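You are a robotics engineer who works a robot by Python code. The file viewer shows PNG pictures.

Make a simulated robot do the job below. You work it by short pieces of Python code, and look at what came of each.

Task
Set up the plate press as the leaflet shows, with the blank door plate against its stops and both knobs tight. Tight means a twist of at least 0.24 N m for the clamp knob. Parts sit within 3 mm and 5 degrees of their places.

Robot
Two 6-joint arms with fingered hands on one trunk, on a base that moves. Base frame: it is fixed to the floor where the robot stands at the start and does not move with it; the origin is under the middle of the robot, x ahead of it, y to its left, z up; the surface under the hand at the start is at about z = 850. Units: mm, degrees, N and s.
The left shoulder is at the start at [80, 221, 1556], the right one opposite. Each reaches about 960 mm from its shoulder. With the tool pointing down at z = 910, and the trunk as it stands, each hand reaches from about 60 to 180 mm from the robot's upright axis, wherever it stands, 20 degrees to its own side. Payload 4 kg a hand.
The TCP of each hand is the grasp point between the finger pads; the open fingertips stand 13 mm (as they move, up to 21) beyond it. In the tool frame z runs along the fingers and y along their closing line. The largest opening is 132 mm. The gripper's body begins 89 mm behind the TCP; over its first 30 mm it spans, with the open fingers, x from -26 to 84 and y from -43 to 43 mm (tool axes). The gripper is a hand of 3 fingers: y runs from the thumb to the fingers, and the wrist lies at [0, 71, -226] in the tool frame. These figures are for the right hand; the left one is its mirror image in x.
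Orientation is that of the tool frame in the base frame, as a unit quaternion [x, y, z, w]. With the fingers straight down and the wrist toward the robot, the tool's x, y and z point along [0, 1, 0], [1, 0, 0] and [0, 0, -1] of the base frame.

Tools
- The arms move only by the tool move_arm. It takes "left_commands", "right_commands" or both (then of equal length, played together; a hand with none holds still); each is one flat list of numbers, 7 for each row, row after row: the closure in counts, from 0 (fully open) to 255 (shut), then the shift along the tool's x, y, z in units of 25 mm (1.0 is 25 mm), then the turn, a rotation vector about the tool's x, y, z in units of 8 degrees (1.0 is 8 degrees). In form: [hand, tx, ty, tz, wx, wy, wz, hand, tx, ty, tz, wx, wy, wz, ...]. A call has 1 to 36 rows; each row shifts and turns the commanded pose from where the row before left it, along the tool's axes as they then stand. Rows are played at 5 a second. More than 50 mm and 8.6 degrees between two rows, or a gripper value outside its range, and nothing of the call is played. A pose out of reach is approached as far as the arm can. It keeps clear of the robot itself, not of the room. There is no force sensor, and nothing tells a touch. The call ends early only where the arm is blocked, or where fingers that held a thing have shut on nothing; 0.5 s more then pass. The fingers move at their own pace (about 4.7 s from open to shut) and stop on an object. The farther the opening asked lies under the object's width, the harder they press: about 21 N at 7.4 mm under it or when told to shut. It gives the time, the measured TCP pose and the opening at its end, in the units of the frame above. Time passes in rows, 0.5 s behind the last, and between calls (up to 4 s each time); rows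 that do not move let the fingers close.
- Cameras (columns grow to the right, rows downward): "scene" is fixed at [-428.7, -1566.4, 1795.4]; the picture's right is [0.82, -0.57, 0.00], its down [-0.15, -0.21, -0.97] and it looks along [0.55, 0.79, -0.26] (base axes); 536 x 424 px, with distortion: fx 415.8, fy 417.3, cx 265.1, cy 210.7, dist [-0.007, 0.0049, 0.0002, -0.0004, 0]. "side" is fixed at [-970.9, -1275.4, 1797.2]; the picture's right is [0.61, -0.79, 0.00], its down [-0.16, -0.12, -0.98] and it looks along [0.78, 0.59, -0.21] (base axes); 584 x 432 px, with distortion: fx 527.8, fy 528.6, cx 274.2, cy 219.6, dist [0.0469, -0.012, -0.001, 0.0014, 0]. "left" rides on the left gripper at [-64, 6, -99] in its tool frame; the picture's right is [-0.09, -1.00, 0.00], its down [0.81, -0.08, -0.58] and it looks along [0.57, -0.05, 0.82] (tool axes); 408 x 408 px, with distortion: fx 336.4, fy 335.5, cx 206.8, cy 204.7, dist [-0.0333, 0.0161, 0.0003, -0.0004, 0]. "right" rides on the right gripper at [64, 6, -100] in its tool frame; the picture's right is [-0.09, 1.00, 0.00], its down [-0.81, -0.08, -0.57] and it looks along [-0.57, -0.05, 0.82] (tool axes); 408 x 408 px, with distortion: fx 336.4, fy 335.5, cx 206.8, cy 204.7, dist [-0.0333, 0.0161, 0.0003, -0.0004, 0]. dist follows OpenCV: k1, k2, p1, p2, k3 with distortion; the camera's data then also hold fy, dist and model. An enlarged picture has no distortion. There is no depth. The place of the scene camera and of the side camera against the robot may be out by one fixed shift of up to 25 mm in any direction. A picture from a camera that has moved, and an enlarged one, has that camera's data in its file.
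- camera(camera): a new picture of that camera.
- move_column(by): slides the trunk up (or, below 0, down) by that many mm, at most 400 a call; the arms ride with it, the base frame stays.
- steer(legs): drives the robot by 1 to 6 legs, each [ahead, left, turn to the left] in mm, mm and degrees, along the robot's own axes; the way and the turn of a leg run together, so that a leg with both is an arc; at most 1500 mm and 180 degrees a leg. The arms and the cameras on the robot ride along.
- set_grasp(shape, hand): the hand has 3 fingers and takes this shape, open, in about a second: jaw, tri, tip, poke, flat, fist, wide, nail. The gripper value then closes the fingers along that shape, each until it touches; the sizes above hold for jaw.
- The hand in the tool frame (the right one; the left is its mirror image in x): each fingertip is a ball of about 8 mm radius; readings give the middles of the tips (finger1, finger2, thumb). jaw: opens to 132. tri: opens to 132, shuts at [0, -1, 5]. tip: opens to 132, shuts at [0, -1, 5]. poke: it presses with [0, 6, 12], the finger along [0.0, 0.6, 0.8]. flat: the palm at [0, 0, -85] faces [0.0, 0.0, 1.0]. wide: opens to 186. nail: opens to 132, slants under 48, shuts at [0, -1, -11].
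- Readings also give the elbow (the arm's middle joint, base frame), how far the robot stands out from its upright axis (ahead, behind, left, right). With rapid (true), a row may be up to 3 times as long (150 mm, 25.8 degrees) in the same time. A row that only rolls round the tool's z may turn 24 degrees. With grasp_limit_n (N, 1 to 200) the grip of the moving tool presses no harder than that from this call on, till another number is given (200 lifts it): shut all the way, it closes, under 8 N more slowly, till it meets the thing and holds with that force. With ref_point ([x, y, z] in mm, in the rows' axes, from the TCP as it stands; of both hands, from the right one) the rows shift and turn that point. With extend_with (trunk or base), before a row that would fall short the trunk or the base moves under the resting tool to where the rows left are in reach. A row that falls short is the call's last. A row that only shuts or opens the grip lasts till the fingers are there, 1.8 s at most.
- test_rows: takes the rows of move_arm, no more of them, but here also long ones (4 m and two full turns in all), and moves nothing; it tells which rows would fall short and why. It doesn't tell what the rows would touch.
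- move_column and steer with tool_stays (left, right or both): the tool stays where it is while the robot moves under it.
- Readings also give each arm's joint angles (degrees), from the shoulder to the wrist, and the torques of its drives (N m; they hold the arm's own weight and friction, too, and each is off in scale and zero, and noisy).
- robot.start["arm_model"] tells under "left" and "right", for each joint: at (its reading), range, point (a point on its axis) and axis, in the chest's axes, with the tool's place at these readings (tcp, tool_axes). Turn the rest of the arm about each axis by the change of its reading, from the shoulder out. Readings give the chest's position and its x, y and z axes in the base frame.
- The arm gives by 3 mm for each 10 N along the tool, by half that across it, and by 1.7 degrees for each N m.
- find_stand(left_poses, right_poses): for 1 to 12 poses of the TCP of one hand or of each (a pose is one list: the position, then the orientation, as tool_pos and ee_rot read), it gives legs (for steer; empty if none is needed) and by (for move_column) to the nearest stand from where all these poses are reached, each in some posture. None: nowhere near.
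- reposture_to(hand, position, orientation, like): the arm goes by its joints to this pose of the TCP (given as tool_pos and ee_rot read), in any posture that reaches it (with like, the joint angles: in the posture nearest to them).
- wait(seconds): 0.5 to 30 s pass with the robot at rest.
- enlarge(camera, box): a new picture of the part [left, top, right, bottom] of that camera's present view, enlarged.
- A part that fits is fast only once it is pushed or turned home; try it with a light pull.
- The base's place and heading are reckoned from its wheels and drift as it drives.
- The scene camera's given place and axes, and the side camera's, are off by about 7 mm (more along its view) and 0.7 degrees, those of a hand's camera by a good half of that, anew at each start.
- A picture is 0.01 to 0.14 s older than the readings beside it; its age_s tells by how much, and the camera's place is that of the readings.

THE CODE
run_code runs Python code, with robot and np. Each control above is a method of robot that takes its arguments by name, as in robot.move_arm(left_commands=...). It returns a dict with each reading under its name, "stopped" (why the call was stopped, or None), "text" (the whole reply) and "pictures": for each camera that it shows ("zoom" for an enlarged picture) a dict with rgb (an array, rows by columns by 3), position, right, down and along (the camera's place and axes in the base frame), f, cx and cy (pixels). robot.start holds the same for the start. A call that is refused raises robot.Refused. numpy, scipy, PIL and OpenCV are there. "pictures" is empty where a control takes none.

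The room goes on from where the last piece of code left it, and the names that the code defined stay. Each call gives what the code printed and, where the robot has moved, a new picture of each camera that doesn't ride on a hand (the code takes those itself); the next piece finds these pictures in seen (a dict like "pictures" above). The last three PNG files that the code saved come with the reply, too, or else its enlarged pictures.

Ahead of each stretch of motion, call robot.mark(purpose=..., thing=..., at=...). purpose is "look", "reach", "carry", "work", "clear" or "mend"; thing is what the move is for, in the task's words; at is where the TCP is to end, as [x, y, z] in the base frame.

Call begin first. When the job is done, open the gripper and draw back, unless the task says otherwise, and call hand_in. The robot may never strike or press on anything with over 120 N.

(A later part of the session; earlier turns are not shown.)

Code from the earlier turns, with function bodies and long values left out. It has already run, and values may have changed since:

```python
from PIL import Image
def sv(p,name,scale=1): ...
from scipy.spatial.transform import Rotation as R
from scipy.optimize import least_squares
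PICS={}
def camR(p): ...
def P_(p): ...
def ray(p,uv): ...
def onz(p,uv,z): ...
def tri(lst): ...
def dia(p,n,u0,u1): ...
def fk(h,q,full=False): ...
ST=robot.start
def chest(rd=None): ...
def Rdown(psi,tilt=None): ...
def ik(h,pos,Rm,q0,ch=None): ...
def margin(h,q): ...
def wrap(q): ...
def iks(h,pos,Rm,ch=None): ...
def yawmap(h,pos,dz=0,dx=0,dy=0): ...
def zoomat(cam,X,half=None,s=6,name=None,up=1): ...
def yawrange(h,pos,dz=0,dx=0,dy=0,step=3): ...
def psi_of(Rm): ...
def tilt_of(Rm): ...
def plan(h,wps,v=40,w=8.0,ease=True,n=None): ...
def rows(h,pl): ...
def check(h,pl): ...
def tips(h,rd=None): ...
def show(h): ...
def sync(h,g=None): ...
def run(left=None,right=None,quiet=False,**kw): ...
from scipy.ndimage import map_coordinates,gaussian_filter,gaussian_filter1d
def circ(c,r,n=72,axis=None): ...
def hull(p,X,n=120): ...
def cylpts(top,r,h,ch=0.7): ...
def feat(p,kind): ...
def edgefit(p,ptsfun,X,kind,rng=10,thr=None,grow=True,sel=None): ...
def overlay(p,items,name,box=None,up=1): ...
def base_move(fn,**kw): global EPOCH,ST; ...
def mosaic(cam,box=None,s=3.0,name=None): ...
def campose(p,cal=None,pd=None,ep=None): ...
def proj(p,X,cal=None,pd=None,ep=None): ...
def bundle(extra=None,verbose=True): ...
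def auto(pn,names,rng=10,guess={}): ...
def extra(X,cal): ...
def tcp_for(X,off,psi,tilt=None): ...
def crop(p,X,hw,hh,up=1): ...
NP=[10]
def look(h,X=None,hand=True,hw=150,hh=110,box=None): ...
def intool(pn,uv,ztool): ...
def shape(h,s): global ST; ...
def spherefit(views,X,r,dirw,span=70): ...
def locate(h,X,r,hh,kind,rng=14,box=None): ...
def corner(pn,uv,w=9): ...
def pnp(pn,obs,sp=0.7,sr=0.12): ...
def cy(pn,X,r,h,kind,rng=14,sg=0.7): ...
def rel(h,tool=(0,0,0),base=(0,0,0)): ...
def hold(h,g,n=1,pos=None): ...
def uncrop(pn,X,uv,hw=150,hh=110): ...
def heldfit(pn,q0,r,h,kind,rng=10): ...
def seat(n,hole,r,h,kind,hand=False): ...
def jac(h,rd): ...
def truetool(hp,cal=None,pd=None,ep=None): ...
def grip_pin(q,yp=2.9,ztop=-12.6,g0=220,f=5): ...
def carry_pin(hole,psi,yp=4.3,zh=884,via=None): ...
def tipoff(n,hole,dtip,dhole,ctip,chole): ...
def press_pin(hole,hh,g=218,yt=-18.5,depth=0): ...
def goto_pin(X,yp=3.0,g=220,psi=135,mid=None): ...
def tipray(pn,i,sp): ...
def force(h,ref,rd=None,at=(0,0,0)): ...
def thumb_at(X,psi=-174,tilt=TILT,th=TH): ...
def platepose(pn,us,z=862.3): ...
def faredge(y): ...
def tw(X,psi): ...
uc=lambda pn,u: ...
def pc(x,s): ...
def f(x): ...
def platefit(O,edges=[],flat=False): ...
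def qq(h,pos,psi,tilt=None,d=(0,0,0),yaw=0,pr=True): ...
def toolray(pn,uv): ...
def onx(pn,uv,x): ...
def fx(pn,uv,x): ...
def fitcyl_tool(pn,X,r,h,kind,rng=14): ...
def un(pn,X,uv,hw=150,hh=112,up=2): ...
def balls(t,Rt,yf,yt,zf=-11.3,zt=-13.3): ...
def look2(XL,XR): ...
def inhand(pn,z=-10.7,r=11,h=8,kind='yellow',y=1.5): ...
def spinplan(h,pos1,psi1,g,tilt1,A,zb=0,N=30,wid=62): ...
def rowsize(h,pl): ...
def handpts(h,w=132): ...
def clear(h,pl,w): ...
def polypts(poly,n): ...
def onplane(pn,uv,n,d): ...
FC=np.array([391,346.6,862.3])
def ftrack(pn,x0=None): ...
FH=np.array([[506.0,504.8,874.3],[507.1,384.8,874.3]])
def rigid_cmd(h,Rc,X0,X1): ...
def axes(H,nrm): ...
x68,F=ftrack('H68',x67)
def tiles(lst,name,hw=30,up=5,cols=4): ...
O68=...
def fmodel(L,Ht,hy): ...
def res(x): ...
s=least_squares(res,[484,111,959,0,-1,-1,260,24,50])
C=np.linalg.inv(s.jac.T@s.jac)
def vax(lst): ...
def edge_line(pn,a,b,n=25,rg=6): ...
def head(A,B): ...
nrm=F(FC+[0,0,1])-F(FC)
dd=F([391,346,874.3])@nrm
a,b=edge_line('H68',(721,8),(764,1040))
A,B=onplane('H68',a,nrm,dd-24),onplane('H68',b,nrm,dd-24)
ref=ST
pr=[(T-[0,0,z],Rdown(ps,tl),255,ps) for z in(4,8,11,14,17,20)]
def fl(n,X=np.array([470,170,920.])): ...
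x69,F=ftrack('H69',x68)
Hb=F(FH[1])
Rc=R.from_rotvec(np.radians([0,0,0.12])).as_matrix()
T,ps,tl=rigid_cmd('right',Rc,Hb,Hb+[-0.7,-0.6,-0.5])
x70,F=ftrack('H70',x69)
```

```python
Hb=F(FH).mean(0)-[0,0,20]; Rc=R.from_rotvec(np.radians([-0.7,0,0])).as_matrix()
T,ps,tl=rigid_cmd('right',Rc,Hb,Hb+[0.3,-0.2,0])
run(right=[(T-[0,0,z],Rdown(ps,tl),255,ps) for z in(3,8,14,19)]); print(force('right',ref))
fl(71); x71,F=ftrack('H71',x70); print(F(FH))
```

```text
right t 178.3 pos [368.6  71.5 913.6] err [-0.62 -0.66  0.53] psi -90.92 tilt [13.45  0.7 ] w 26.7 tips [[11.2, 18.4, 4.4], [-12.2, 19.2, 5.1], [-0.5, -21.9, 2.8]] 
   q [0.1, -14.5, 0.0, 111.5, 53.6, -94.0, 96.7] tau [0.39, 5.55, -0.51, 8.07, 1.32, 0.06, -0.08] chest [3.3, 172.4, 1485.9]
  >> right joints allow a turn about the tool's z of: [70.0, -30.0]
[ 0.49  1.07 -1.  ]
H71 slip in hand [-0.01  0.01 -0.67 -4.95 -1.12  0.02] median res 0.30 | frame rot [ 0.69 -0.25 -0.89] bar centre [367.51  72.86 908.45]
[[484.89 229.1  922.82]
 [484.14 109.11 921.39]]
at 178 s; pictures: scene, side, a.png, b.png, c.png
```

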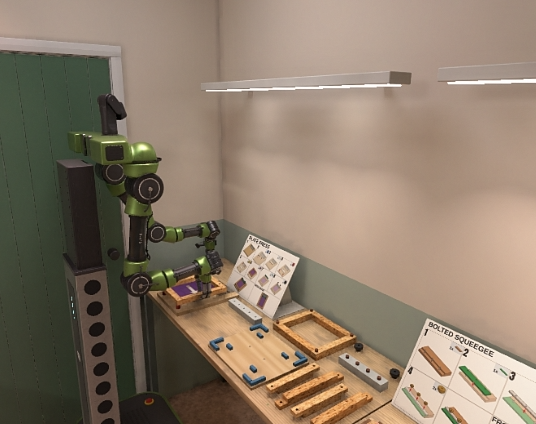

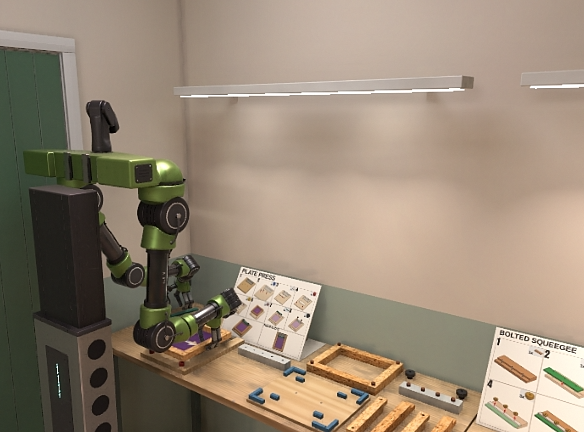

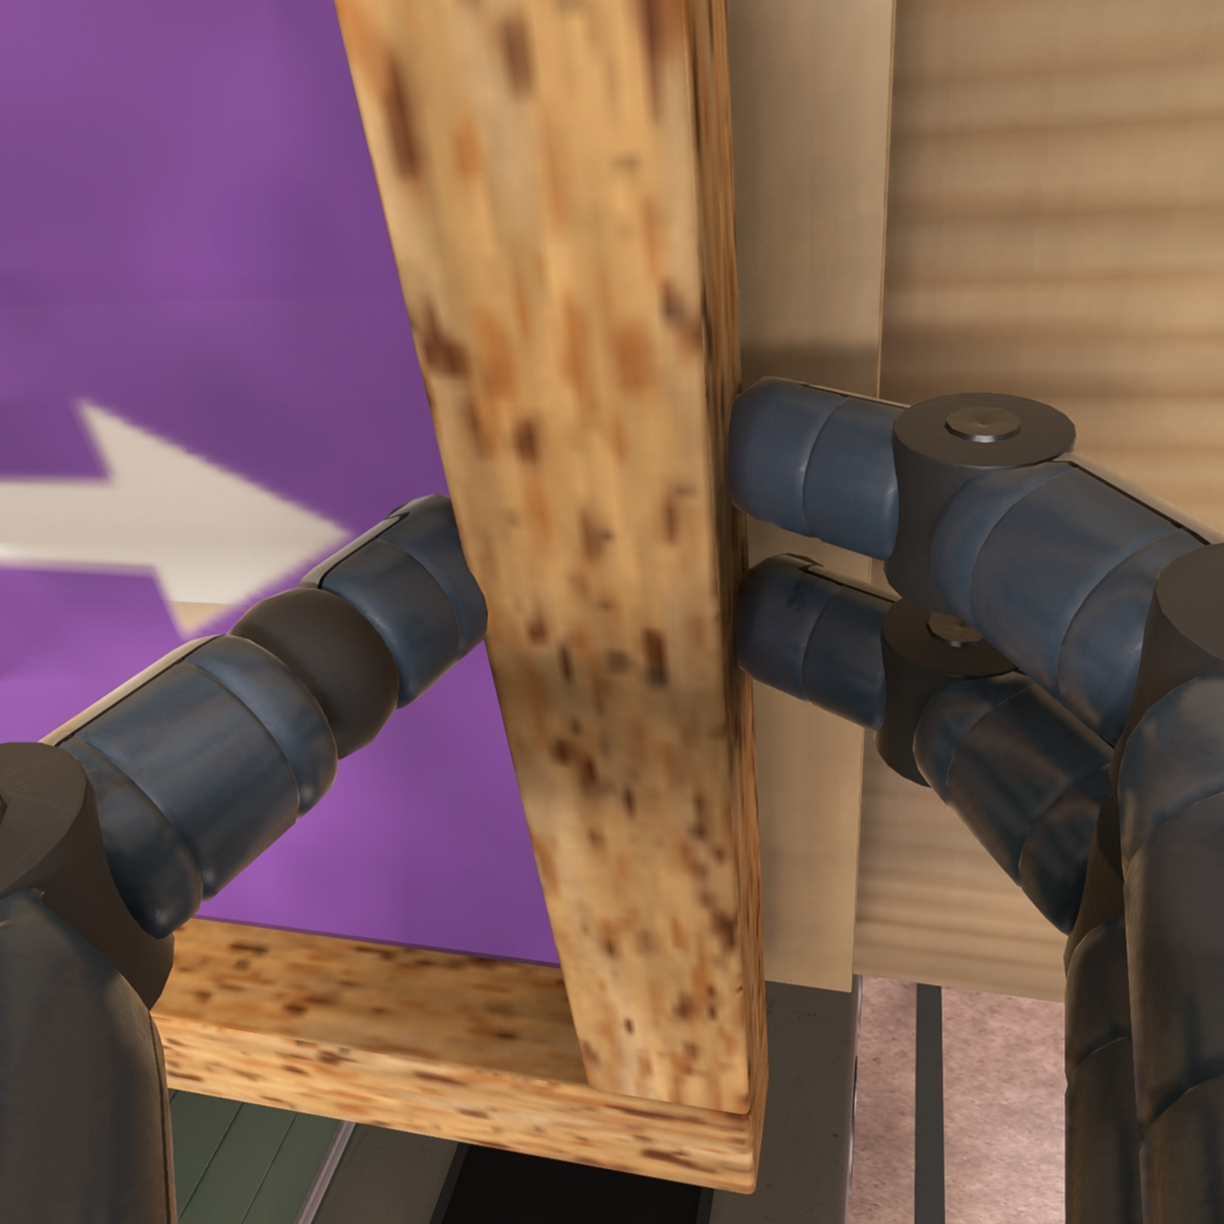

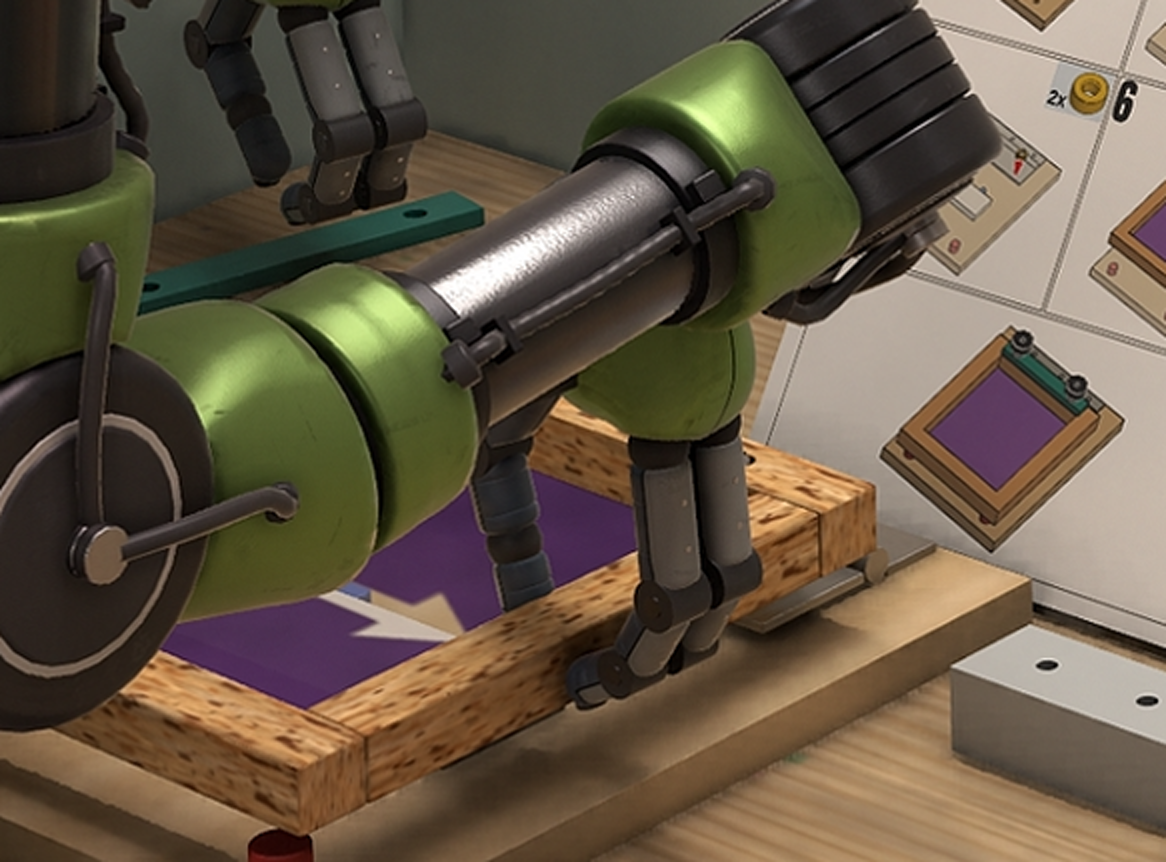

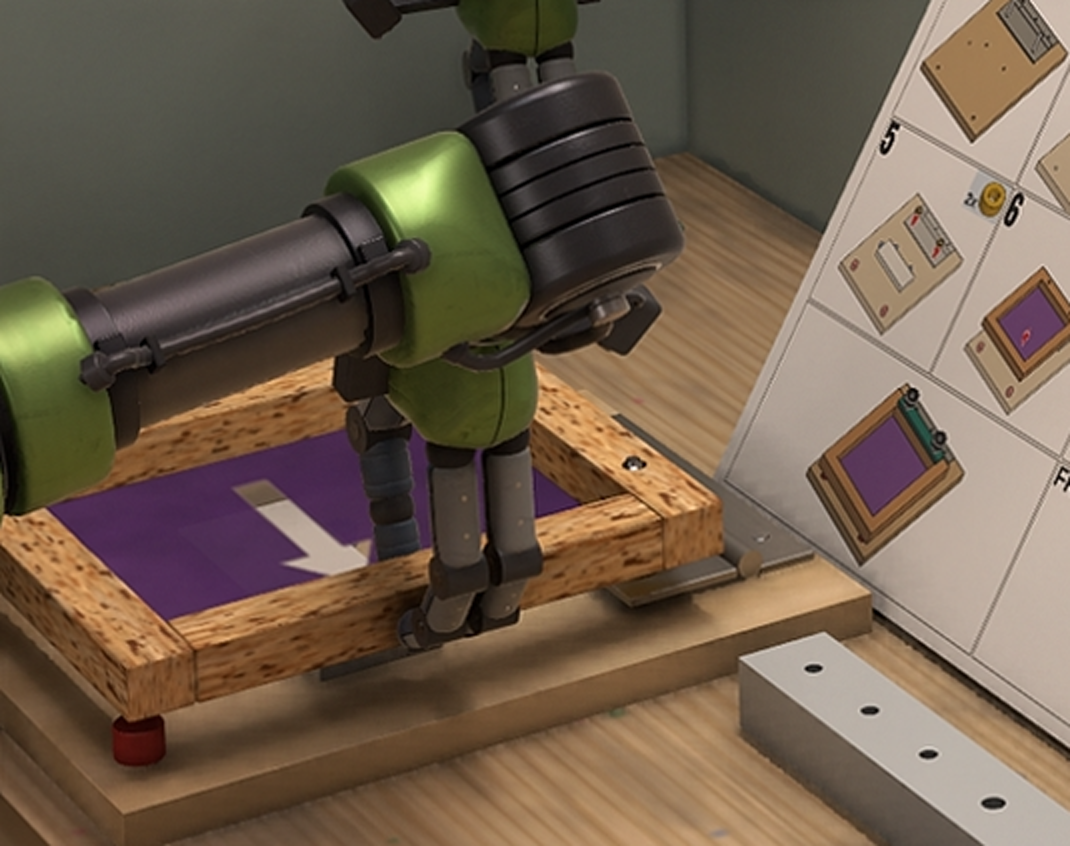

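```python
Hb=F(FH).mean(0)-[0,0,12]; Rc=R.from_rotvec(np.radians([-0.6,0,0])).as_matrix()
T,ps,tl=rigid_cmd('right',Rc,Hb,Hb)
run(right=[(T-[0,0,z],Rdown(ps,tl),255,ps) for z in(4,9.5,14,16.3,16.3)]); print(force('right',ref))
run(right=hold('right',180,1))
NP[0]=72; sv(zoomat('scene',np.array([420,170,900.]),up=2,name='C72'),'a.png')
X=np.array([680,-730,890.]); sv(mosaic('scene',[335,325,425,397],s=12,name='Ck'),'b.png'); sv(mosaic('side',[392,345,502,428],s=11,name='Dk'),'c.png')
```

```text
right t 179.3 pos [368.8  72.2 899.2] err [-0.42  0.    1.41] psi -90.81 tilt [12.75  0.71] w 26.5 tips [[12.3, 18.8, 4.7], [-12.3, 19.4, 4.4], [-0.5, -21.9, 2.8]] 
   q [-0.4, -14.4, 0.0, 109.3, 52.9, -92.4, 95.2] tau [-0.35, 4.88, -0.47, 7.49, 1.27, -0.01, -0.1] chest [3.3, 172.4, 1485.9]
  >> right joints allow a turn about the tool's z of: [70.0, -30.0]
[ 0.6  -0.13  1.15]
right t 180.5 pos [366.9  71.5 896.9] err [-2.32 -0.7  -0.89] psi -90.81 tilt [12.75  0.71] w 40.0 tips [[12.4, 26.7, 5.2], [-11.0, 26.6, 5.5], [-0.1, -28.3, 4.2]] 
   q [-0.4, -14.5, 0.0, 109.0, 52.9, -92.3, 95.0] tau [0.18, 4.71, -0.6, 7.14, 0.62, -0.12, -0.09] chest [2.9, 172.4, 1485.9]
  >> right joints allow a turn about the tool's z of: [70.0, -30.0]
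at 181 s; pictures: scene, side, a.png, b.png, c.png
```

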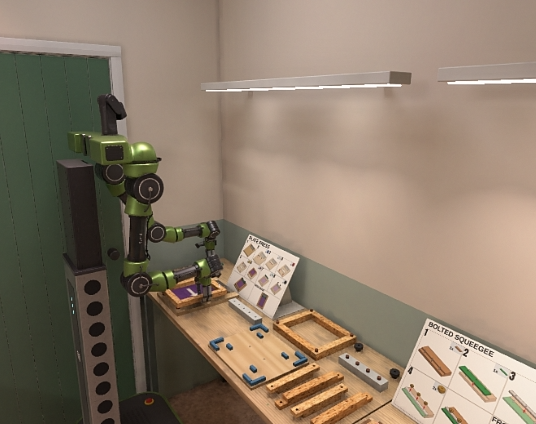

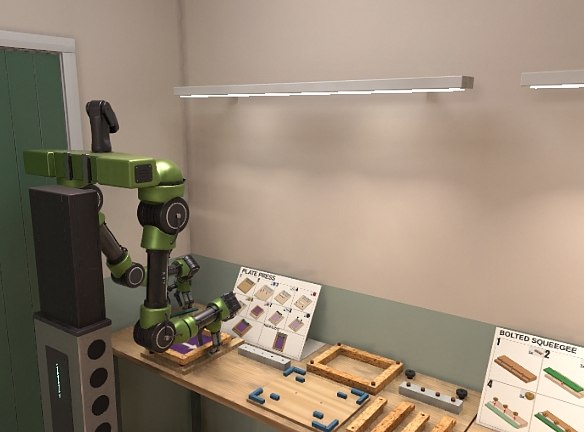

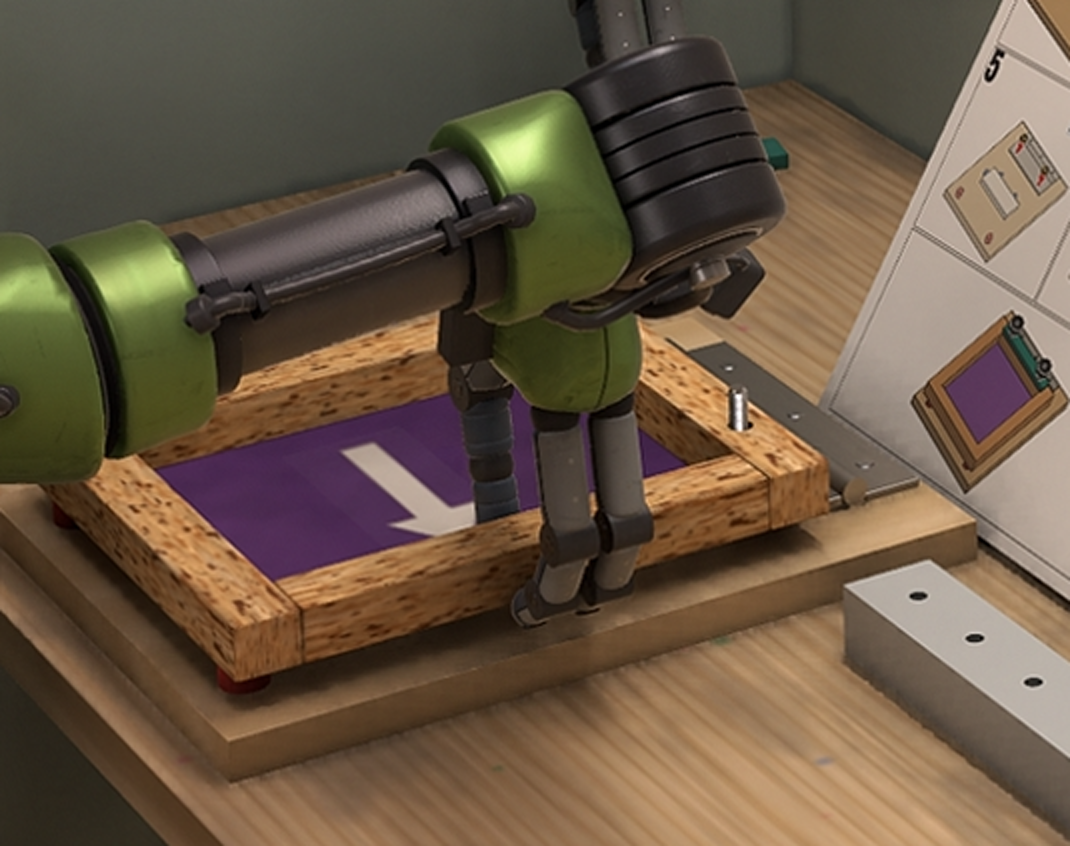

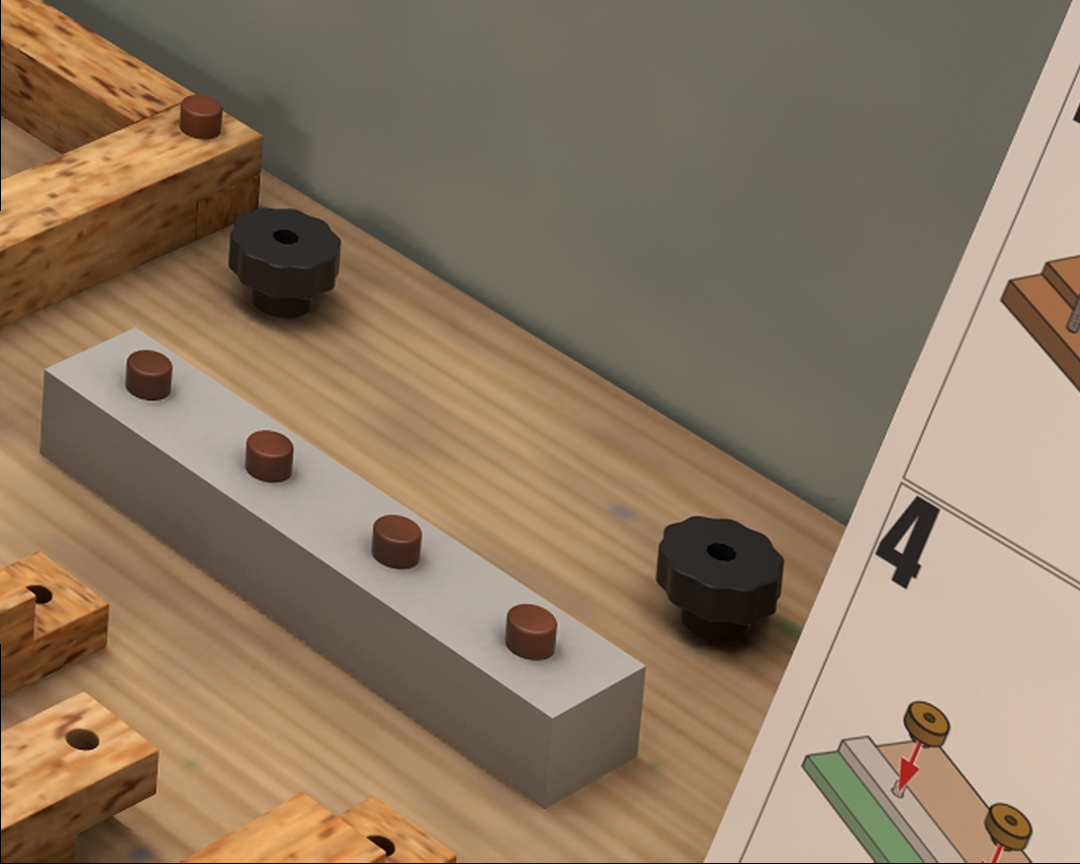

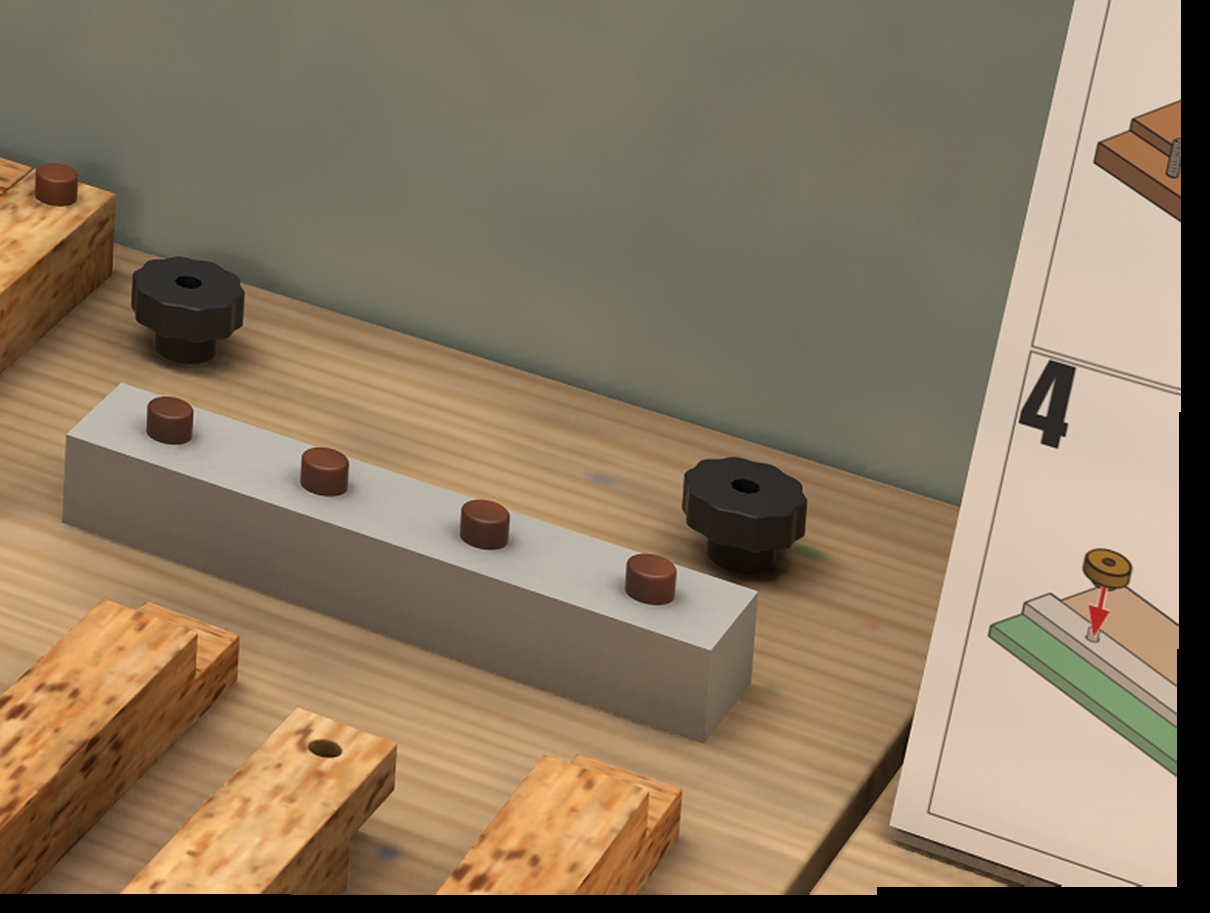

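```python
def plane(pn,a,b):
    o,d1=ray(pn,a); _,d2=ray(pn,b); n=np.cross(d1,d2); n/=np.linalg.norm(n); return n,n@o
n1,d1=plane('Ck',*edge_line('Ck',(1070,5),(706,858))); n2,d2=plane('Dk',*edge_line('Dk',(1073,5),(892,820)))
for z in(820,850,900,1000,1080): print('leaflet edge',np.linalg.solve(np.array([n1,n2,[0,0,1]]),[d1,d2,z]))
print('leaflet corner',onplane('Dk',(890,827),n1,d1))
K1=tri([('Ck',(285.5,236.5)),('Dk',(188.5,282))]); K2=tri([('Ck',(721,552)),('Dk',(745,486))]); print('knobs',K1,K2)
print('wall',[onz('Ck',u,850.3) for u in((265,170),(845,525))],[onz('Dk',u,850.3) for u in((117,243),(958,505))])
print('frame corner',tri([('Ck',(262,136)),('Dk',(115,194))]),'bottom',onz('Ck',(0,327),850.3),onz('Dk',(0,372),850.3),'pin',tri([('Ck',(201,105)),('Dk',(56,172))]))
print('table edge',onz('Dk',(785,893),850.3),onz('Dk',(913,718),850.3))
print('block',tri([('Ck',(645,667)),('Dk',(758,592))]),tri([('Ck',(135,328)),('Dk',(121,383))]),tri([('Ck',(547,808)),('Dk',(705,743))]),'pin',tri([('Ck',(532,619)),('Dk',(651,567))]))
for K in(K1,K2):
    for pn in('Ck','Dk'):
        print(edgefit(pn,lambda X:cylpts(X,18,13),K,'dark',rng=10)[1:])
overlay('Dk',[cylpts(K,r,h) for K in(K1,K2) for r,h in((18,13),(10,24))],'c.png',box=[650,420,850,610],up=5);
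am=robot.start['arm_model']; print(robot.start['text'])
```

```text
leaflet edge [ 542.32 -881.26  820.  ]
leaflet edge [ 559.64 -881.4   850.  ]
leaflet edge [ 588.52 -881.63  900.  ]
leaflet edge [ 646.28 -882.09 1000.  ]
leaflet edge [ 692.48 -882.46 1080.  ]
leaflet corner [ 561.2  -882.23  855.83]
knobs [ 707.78 -609.37  873.8 ] [ 689.51 -797.6   873.48]
wall [array([ 762.09, -552.48,  850.3 ]), array([ 760.31, -791.39,  850.3 ])] [array([ 761.24, -561.83,  850.3 ]), array([ 759.68, -842.18,  850.3 ])]
frame corner [ 739.8  -569.13  879.57] bottom [ 620.27 -567.41  850.3 ] [ 655.96 -568.02  850.3 ] pin [ 725.57 -553.9   888.68]
table edge [ 520.4  -866.61  850.3 ] [ 630.24 -867.92  850.3 ]
block [ 620.97 -823.82  879.48] [ 622.42 -623.45  879.59] [ 582.98 -823.16  849.  ] pin [ 602.25 -798.05  887.38]
(np.float64(-1.3703020876650798), 59, array([ 707.77, -609.16,  874.43]))
(np.float64(-0.6878243755343231), 64, array([ 707.75, -609.34,  873.79]))
(np.float64(-2.0348589284662086), 70, array([ 689.73, -797.56,  874.09]))
(np.float64(-0.5724007589274998), 59, array([ 689.58, -797.68,  873.5 ]))
time: 0.0
left_tool_pos: [600.4, 219.2, 940.4]
left_ee_rot: [0.707, 0.707, -0.001, 0.0]
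left_gripper_width: 131.8
left_shape: jaw
left_fingertips: [[-12.4, 73.9, 4.7], [11.6, 73.8, 5.4], [0.7, -74.3, 4.4]]
left_joint angles: [0.0, 39.1, 0.0, 36.9, 0.0, -115.9, 0.0]
left_joint torques: [-1.81, 15.78, 1.36, 4.5, 0.04, -0.73, -0.24]
left_elbow: [347.2, 220.7, 1288.8]
right_tool_pos: [568.1, -398.8, 942.7]
right_ee_rot: [0.707, 0.707, -0.001, -0.001]
right_gripper_width: 131.7
right_shape: jaw
right_fingertips: [[12.1, 74.4, 5.1], [-12.7, 73.9, 4.4], [0.1, -76.1, 4.1]]
right_joint angles: [17.8, 37.2, 0.0, 40.7, -12.5, -115.8, -19.3]
right_joint torques: [-0.02, 20.7, -0.48, 6.24, -0.25, -0.63, -0.08]
right_elbow: [324.1, -298.7, 1279.9]
trunk travel left (down, up): [-808.0, 32.0]
robot x, y, heading: [0.2, 0.7, 0.1]
stands out: [727.0, 290.0, 292.0, 449.0]
chest position: [5.0, -0.1, 1555.0]
chest axes: [[1.0, 0.0, -0.0035], [0.0, 1.0, 0.0005], [0.0035, -0.0005, 1.0]]
at 181 s; pictures: c.png
```

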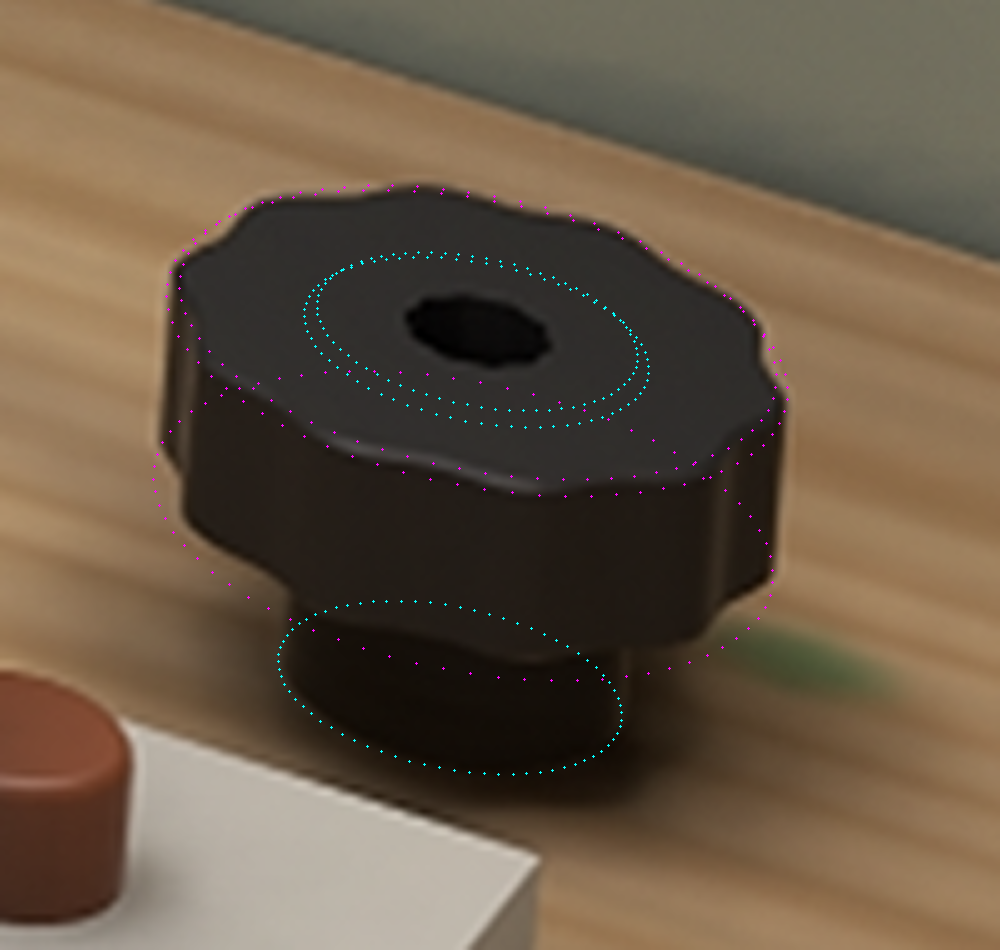

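```python
def bright(p,g=0.55): return Image.fromarray((255*(p['rgb']/255.)**g).astype(np.uint8))
bright(mosaic('scene',[60,264,290,424],s=5,name='Cb')).save('a.png'); bright(mosaic('side',[20,292,270,432],s=5,name='Db')).save('b.png')
bright(mosaic('right',s=3,name='H72')).save('c.png')
print(sorted(PICS))
def pose7(p,psi,tilt=None): return [*map(float,p),*map(float,R.from_matrix(Rdown(psi,tilt)).as_quat())]
print(robot.find_stand(left_poses=[pose7([708,-609,873],-135,[0,-8,0]),pose7([700,-609,950],-135,[0,-8,0])],right_poses=[pose7([690,-797,873],-150),pose7([690,-797,950],-150)])['text'])
```

```text
['C11', 'C12', 'C13', 'C14', 'C15', 'C16', 'C18', 'C19', 'C20', 'C21', 'C22', 'C23', 'C24', 'C25', 'C26', 'C27', 'C28', 'C29', 'C30', 'C31', 'C32', 'C33', 'C44', 'C45', 'C46', 'C47', 'C48', 'C49', 'C50', 'C51', 'C52', 'C53', 'C54', 'C55', 'C56w1', 'C56w2', 'C57l', 'C57r', 'C58l', 'C58r', 'C59', 'C60', 'C61', 'C62', 'C63', 'C64', 'C65', 'C66', 'C67', 'C68', 'C69', 'C70', 'C71', 'C72', 'C900', 'Cb', 'Cbar', 'Ck', 'Cw1', 'Cw2', 'D11', 'D12', 'D13', 'D14', 'D15', 'D16', 'D18', 'D19', 'D20', 'D21', 'D22', 'D23', 'D24', 'D25', 'D26', 'D27', 'D28', 'D29', 'D30', 'D31', 'D32', 'D33', 'D44', 'D45', 'D46', 'D47', 'D48', 'D49', 'D50', 'D51', 'D52', 'D53', 'D54', 'D55', 'D56w1', 'D56w2', 'D57l', 'D57r', 'D58l', 'D58r', 'D59', 'D60', 'D61', 'D62', 'D63', 'D64', 'D65', 'D66', 'D67', 'D68', 'D69', 'D70', 'D71', 'D900', 'Db', 'Dk', 'Dw1', 'Dw1b', 'Dw2', 'H11', 'H12', 'H13', 'H14', 'H15', 'H16', 'H17', 'H18', 'H19', 'H20', 'H21', 'H22', 'H23', 'H24', 'H25', 'H26', 'H27', 'H28', 'H30', 'H31', 'H33', 'H34', 'H35', 'H36', 'H37', 'H38', 'H39', 'H40', 'H41', 'H42', 'H43', 'H44', 'H45', 'H46', 'H47', 'H48', 'H49', 'H52', 'H53', 'H54', 'H55', 'H59', 'H60', 'H61', 'H62', 'H63', 'H65', 'H66', 'H67',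 'H68', 'H69', 'H70', 'H71', 'H72', 'L0', 'L1', 'L2', 'L3', 'L55', 'L56', 'L57', 'L58', 'R0', 'R1', 'R2', 'R56', 'R57', 'R58', 'R64', 'R66a', 'S1', 'S2', 'S3', 'S4', 'S5', 'W1', 'z1', 'z2', 'z3', 'z4', 'z5', 'z6', 'z7', 'z8', 'z9']
legs: [[150.0, -675.0, 0.0]]
by: -200.0
at 181 s; pictures: scene, side, a.png, b.png, c.png
```

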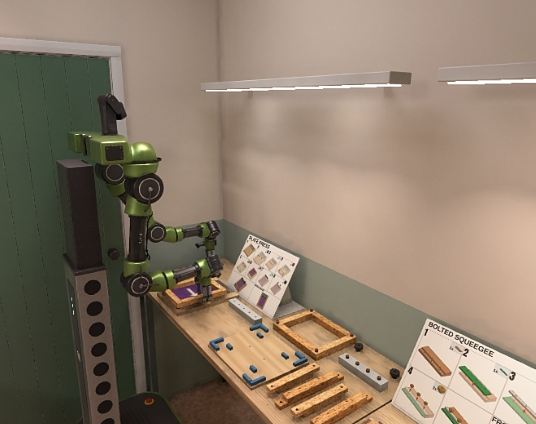

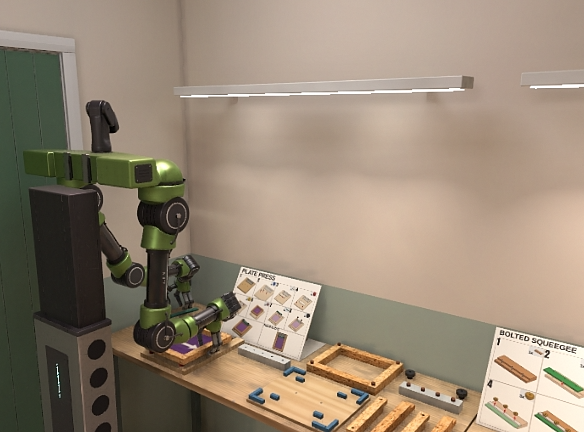

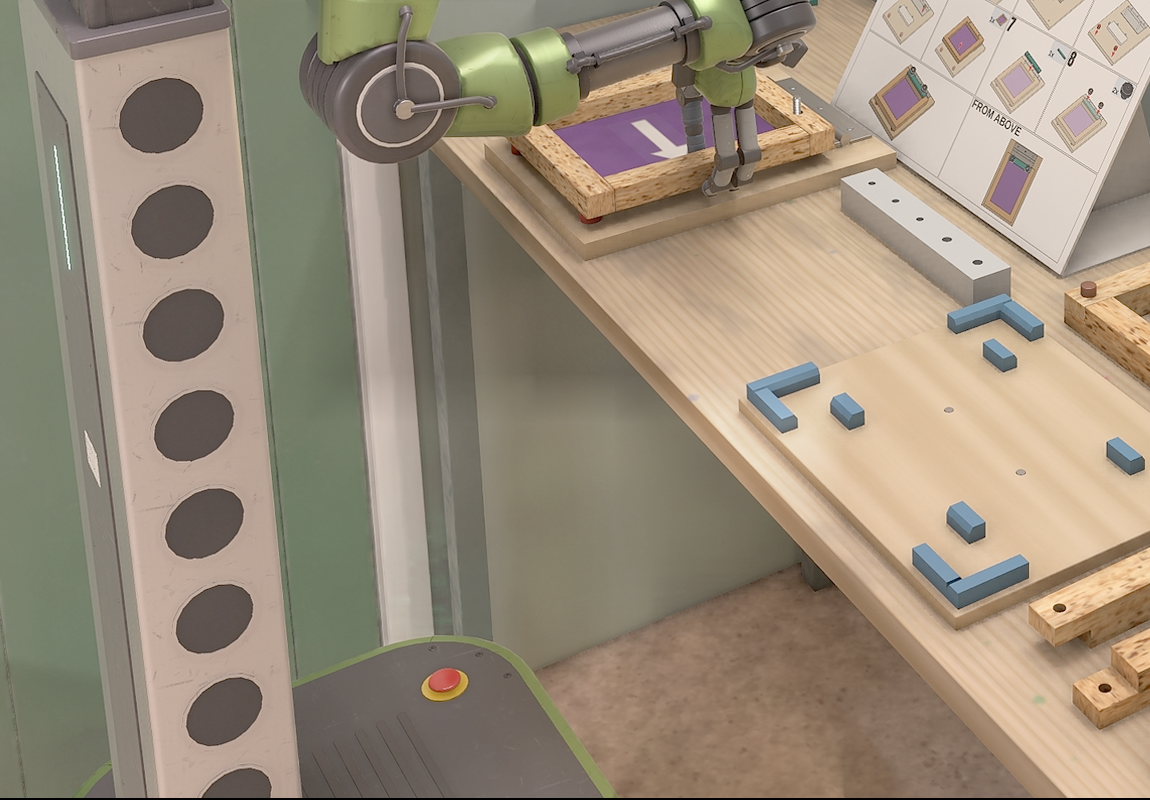

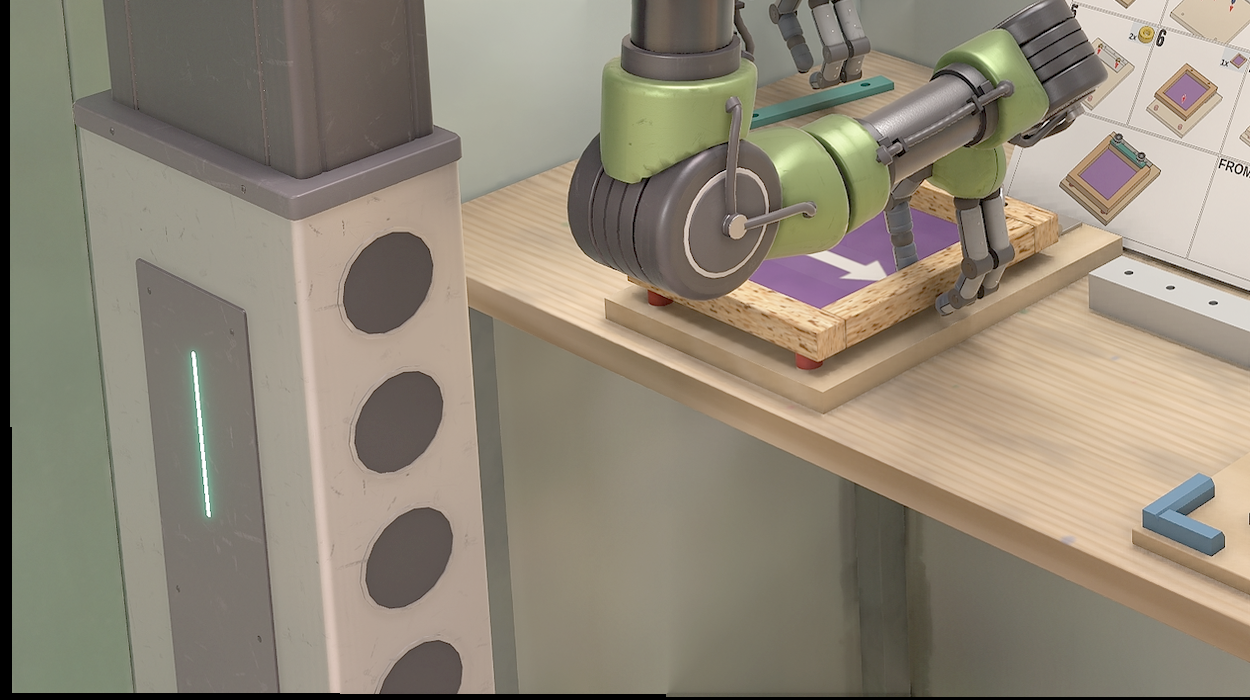

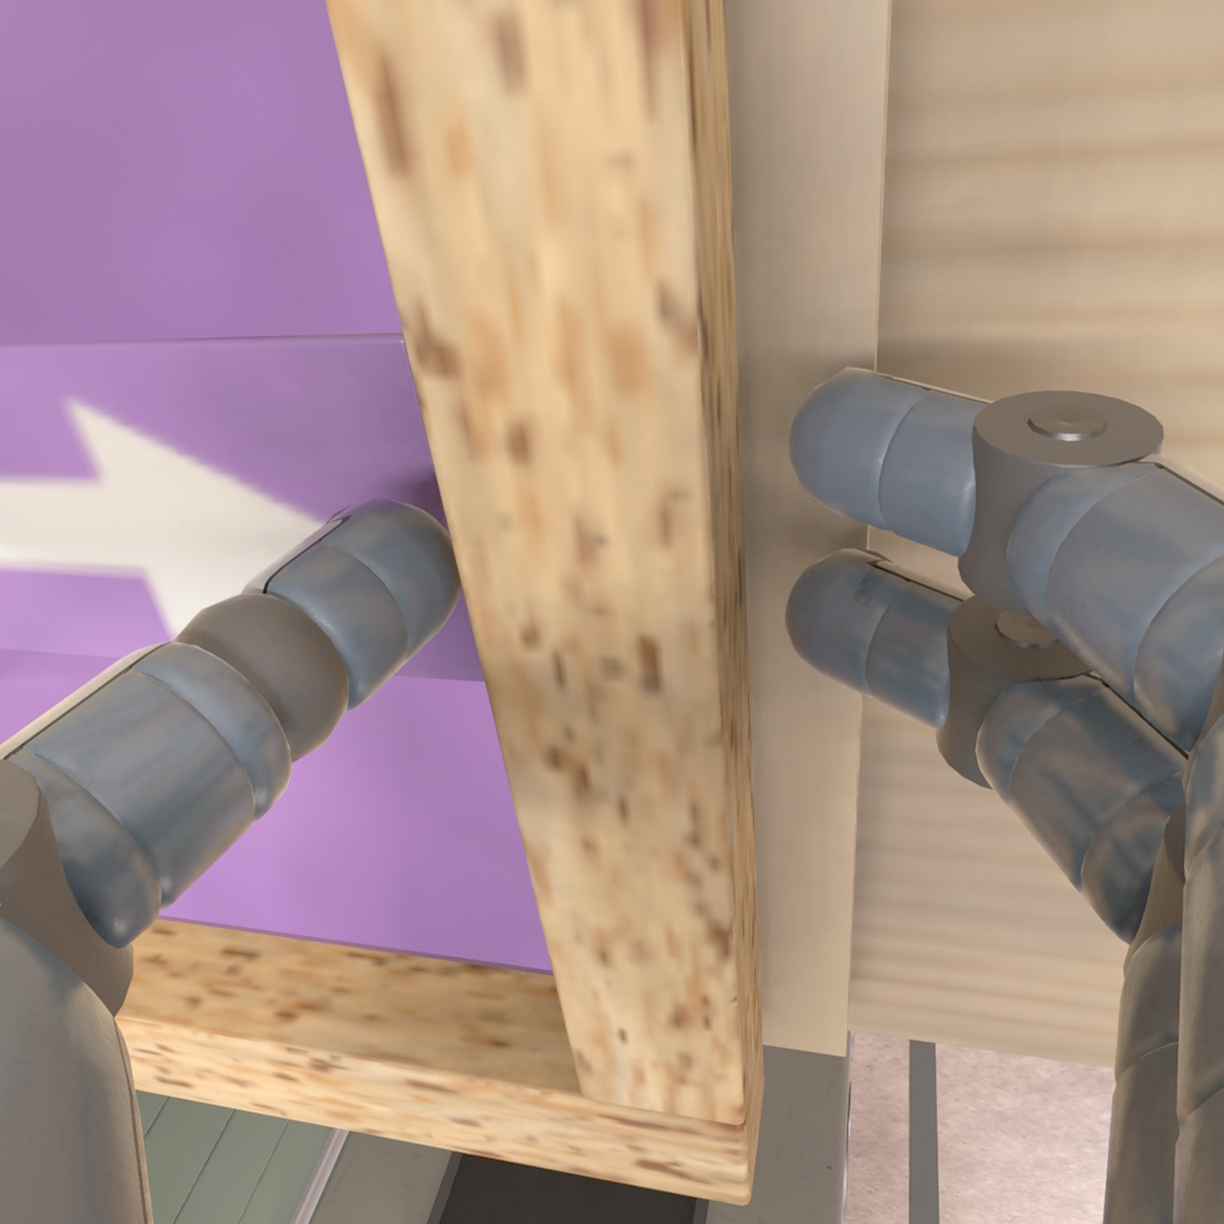

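```python
sv(mosaic('left',s=3,name='L72'),'a.png'); sv(zoomat('side',np.array([627,492,880.]),up=2,name='D72'),'b.png'); sv(mosaic('scene',[225,228,305,322],s=11,name='Cleaf'),'c.png'); print(truetool('L72'))
```

```text
(array([624.58, 480.62, 880.08]), array([[ 0.97, -0.23, -0.  ],
       [-0.23, -0.97,  0.  ],
       [-0.  , -0.  , -1.  ]]))
at 181 s; pictures: a.png, b.png, c.png
```

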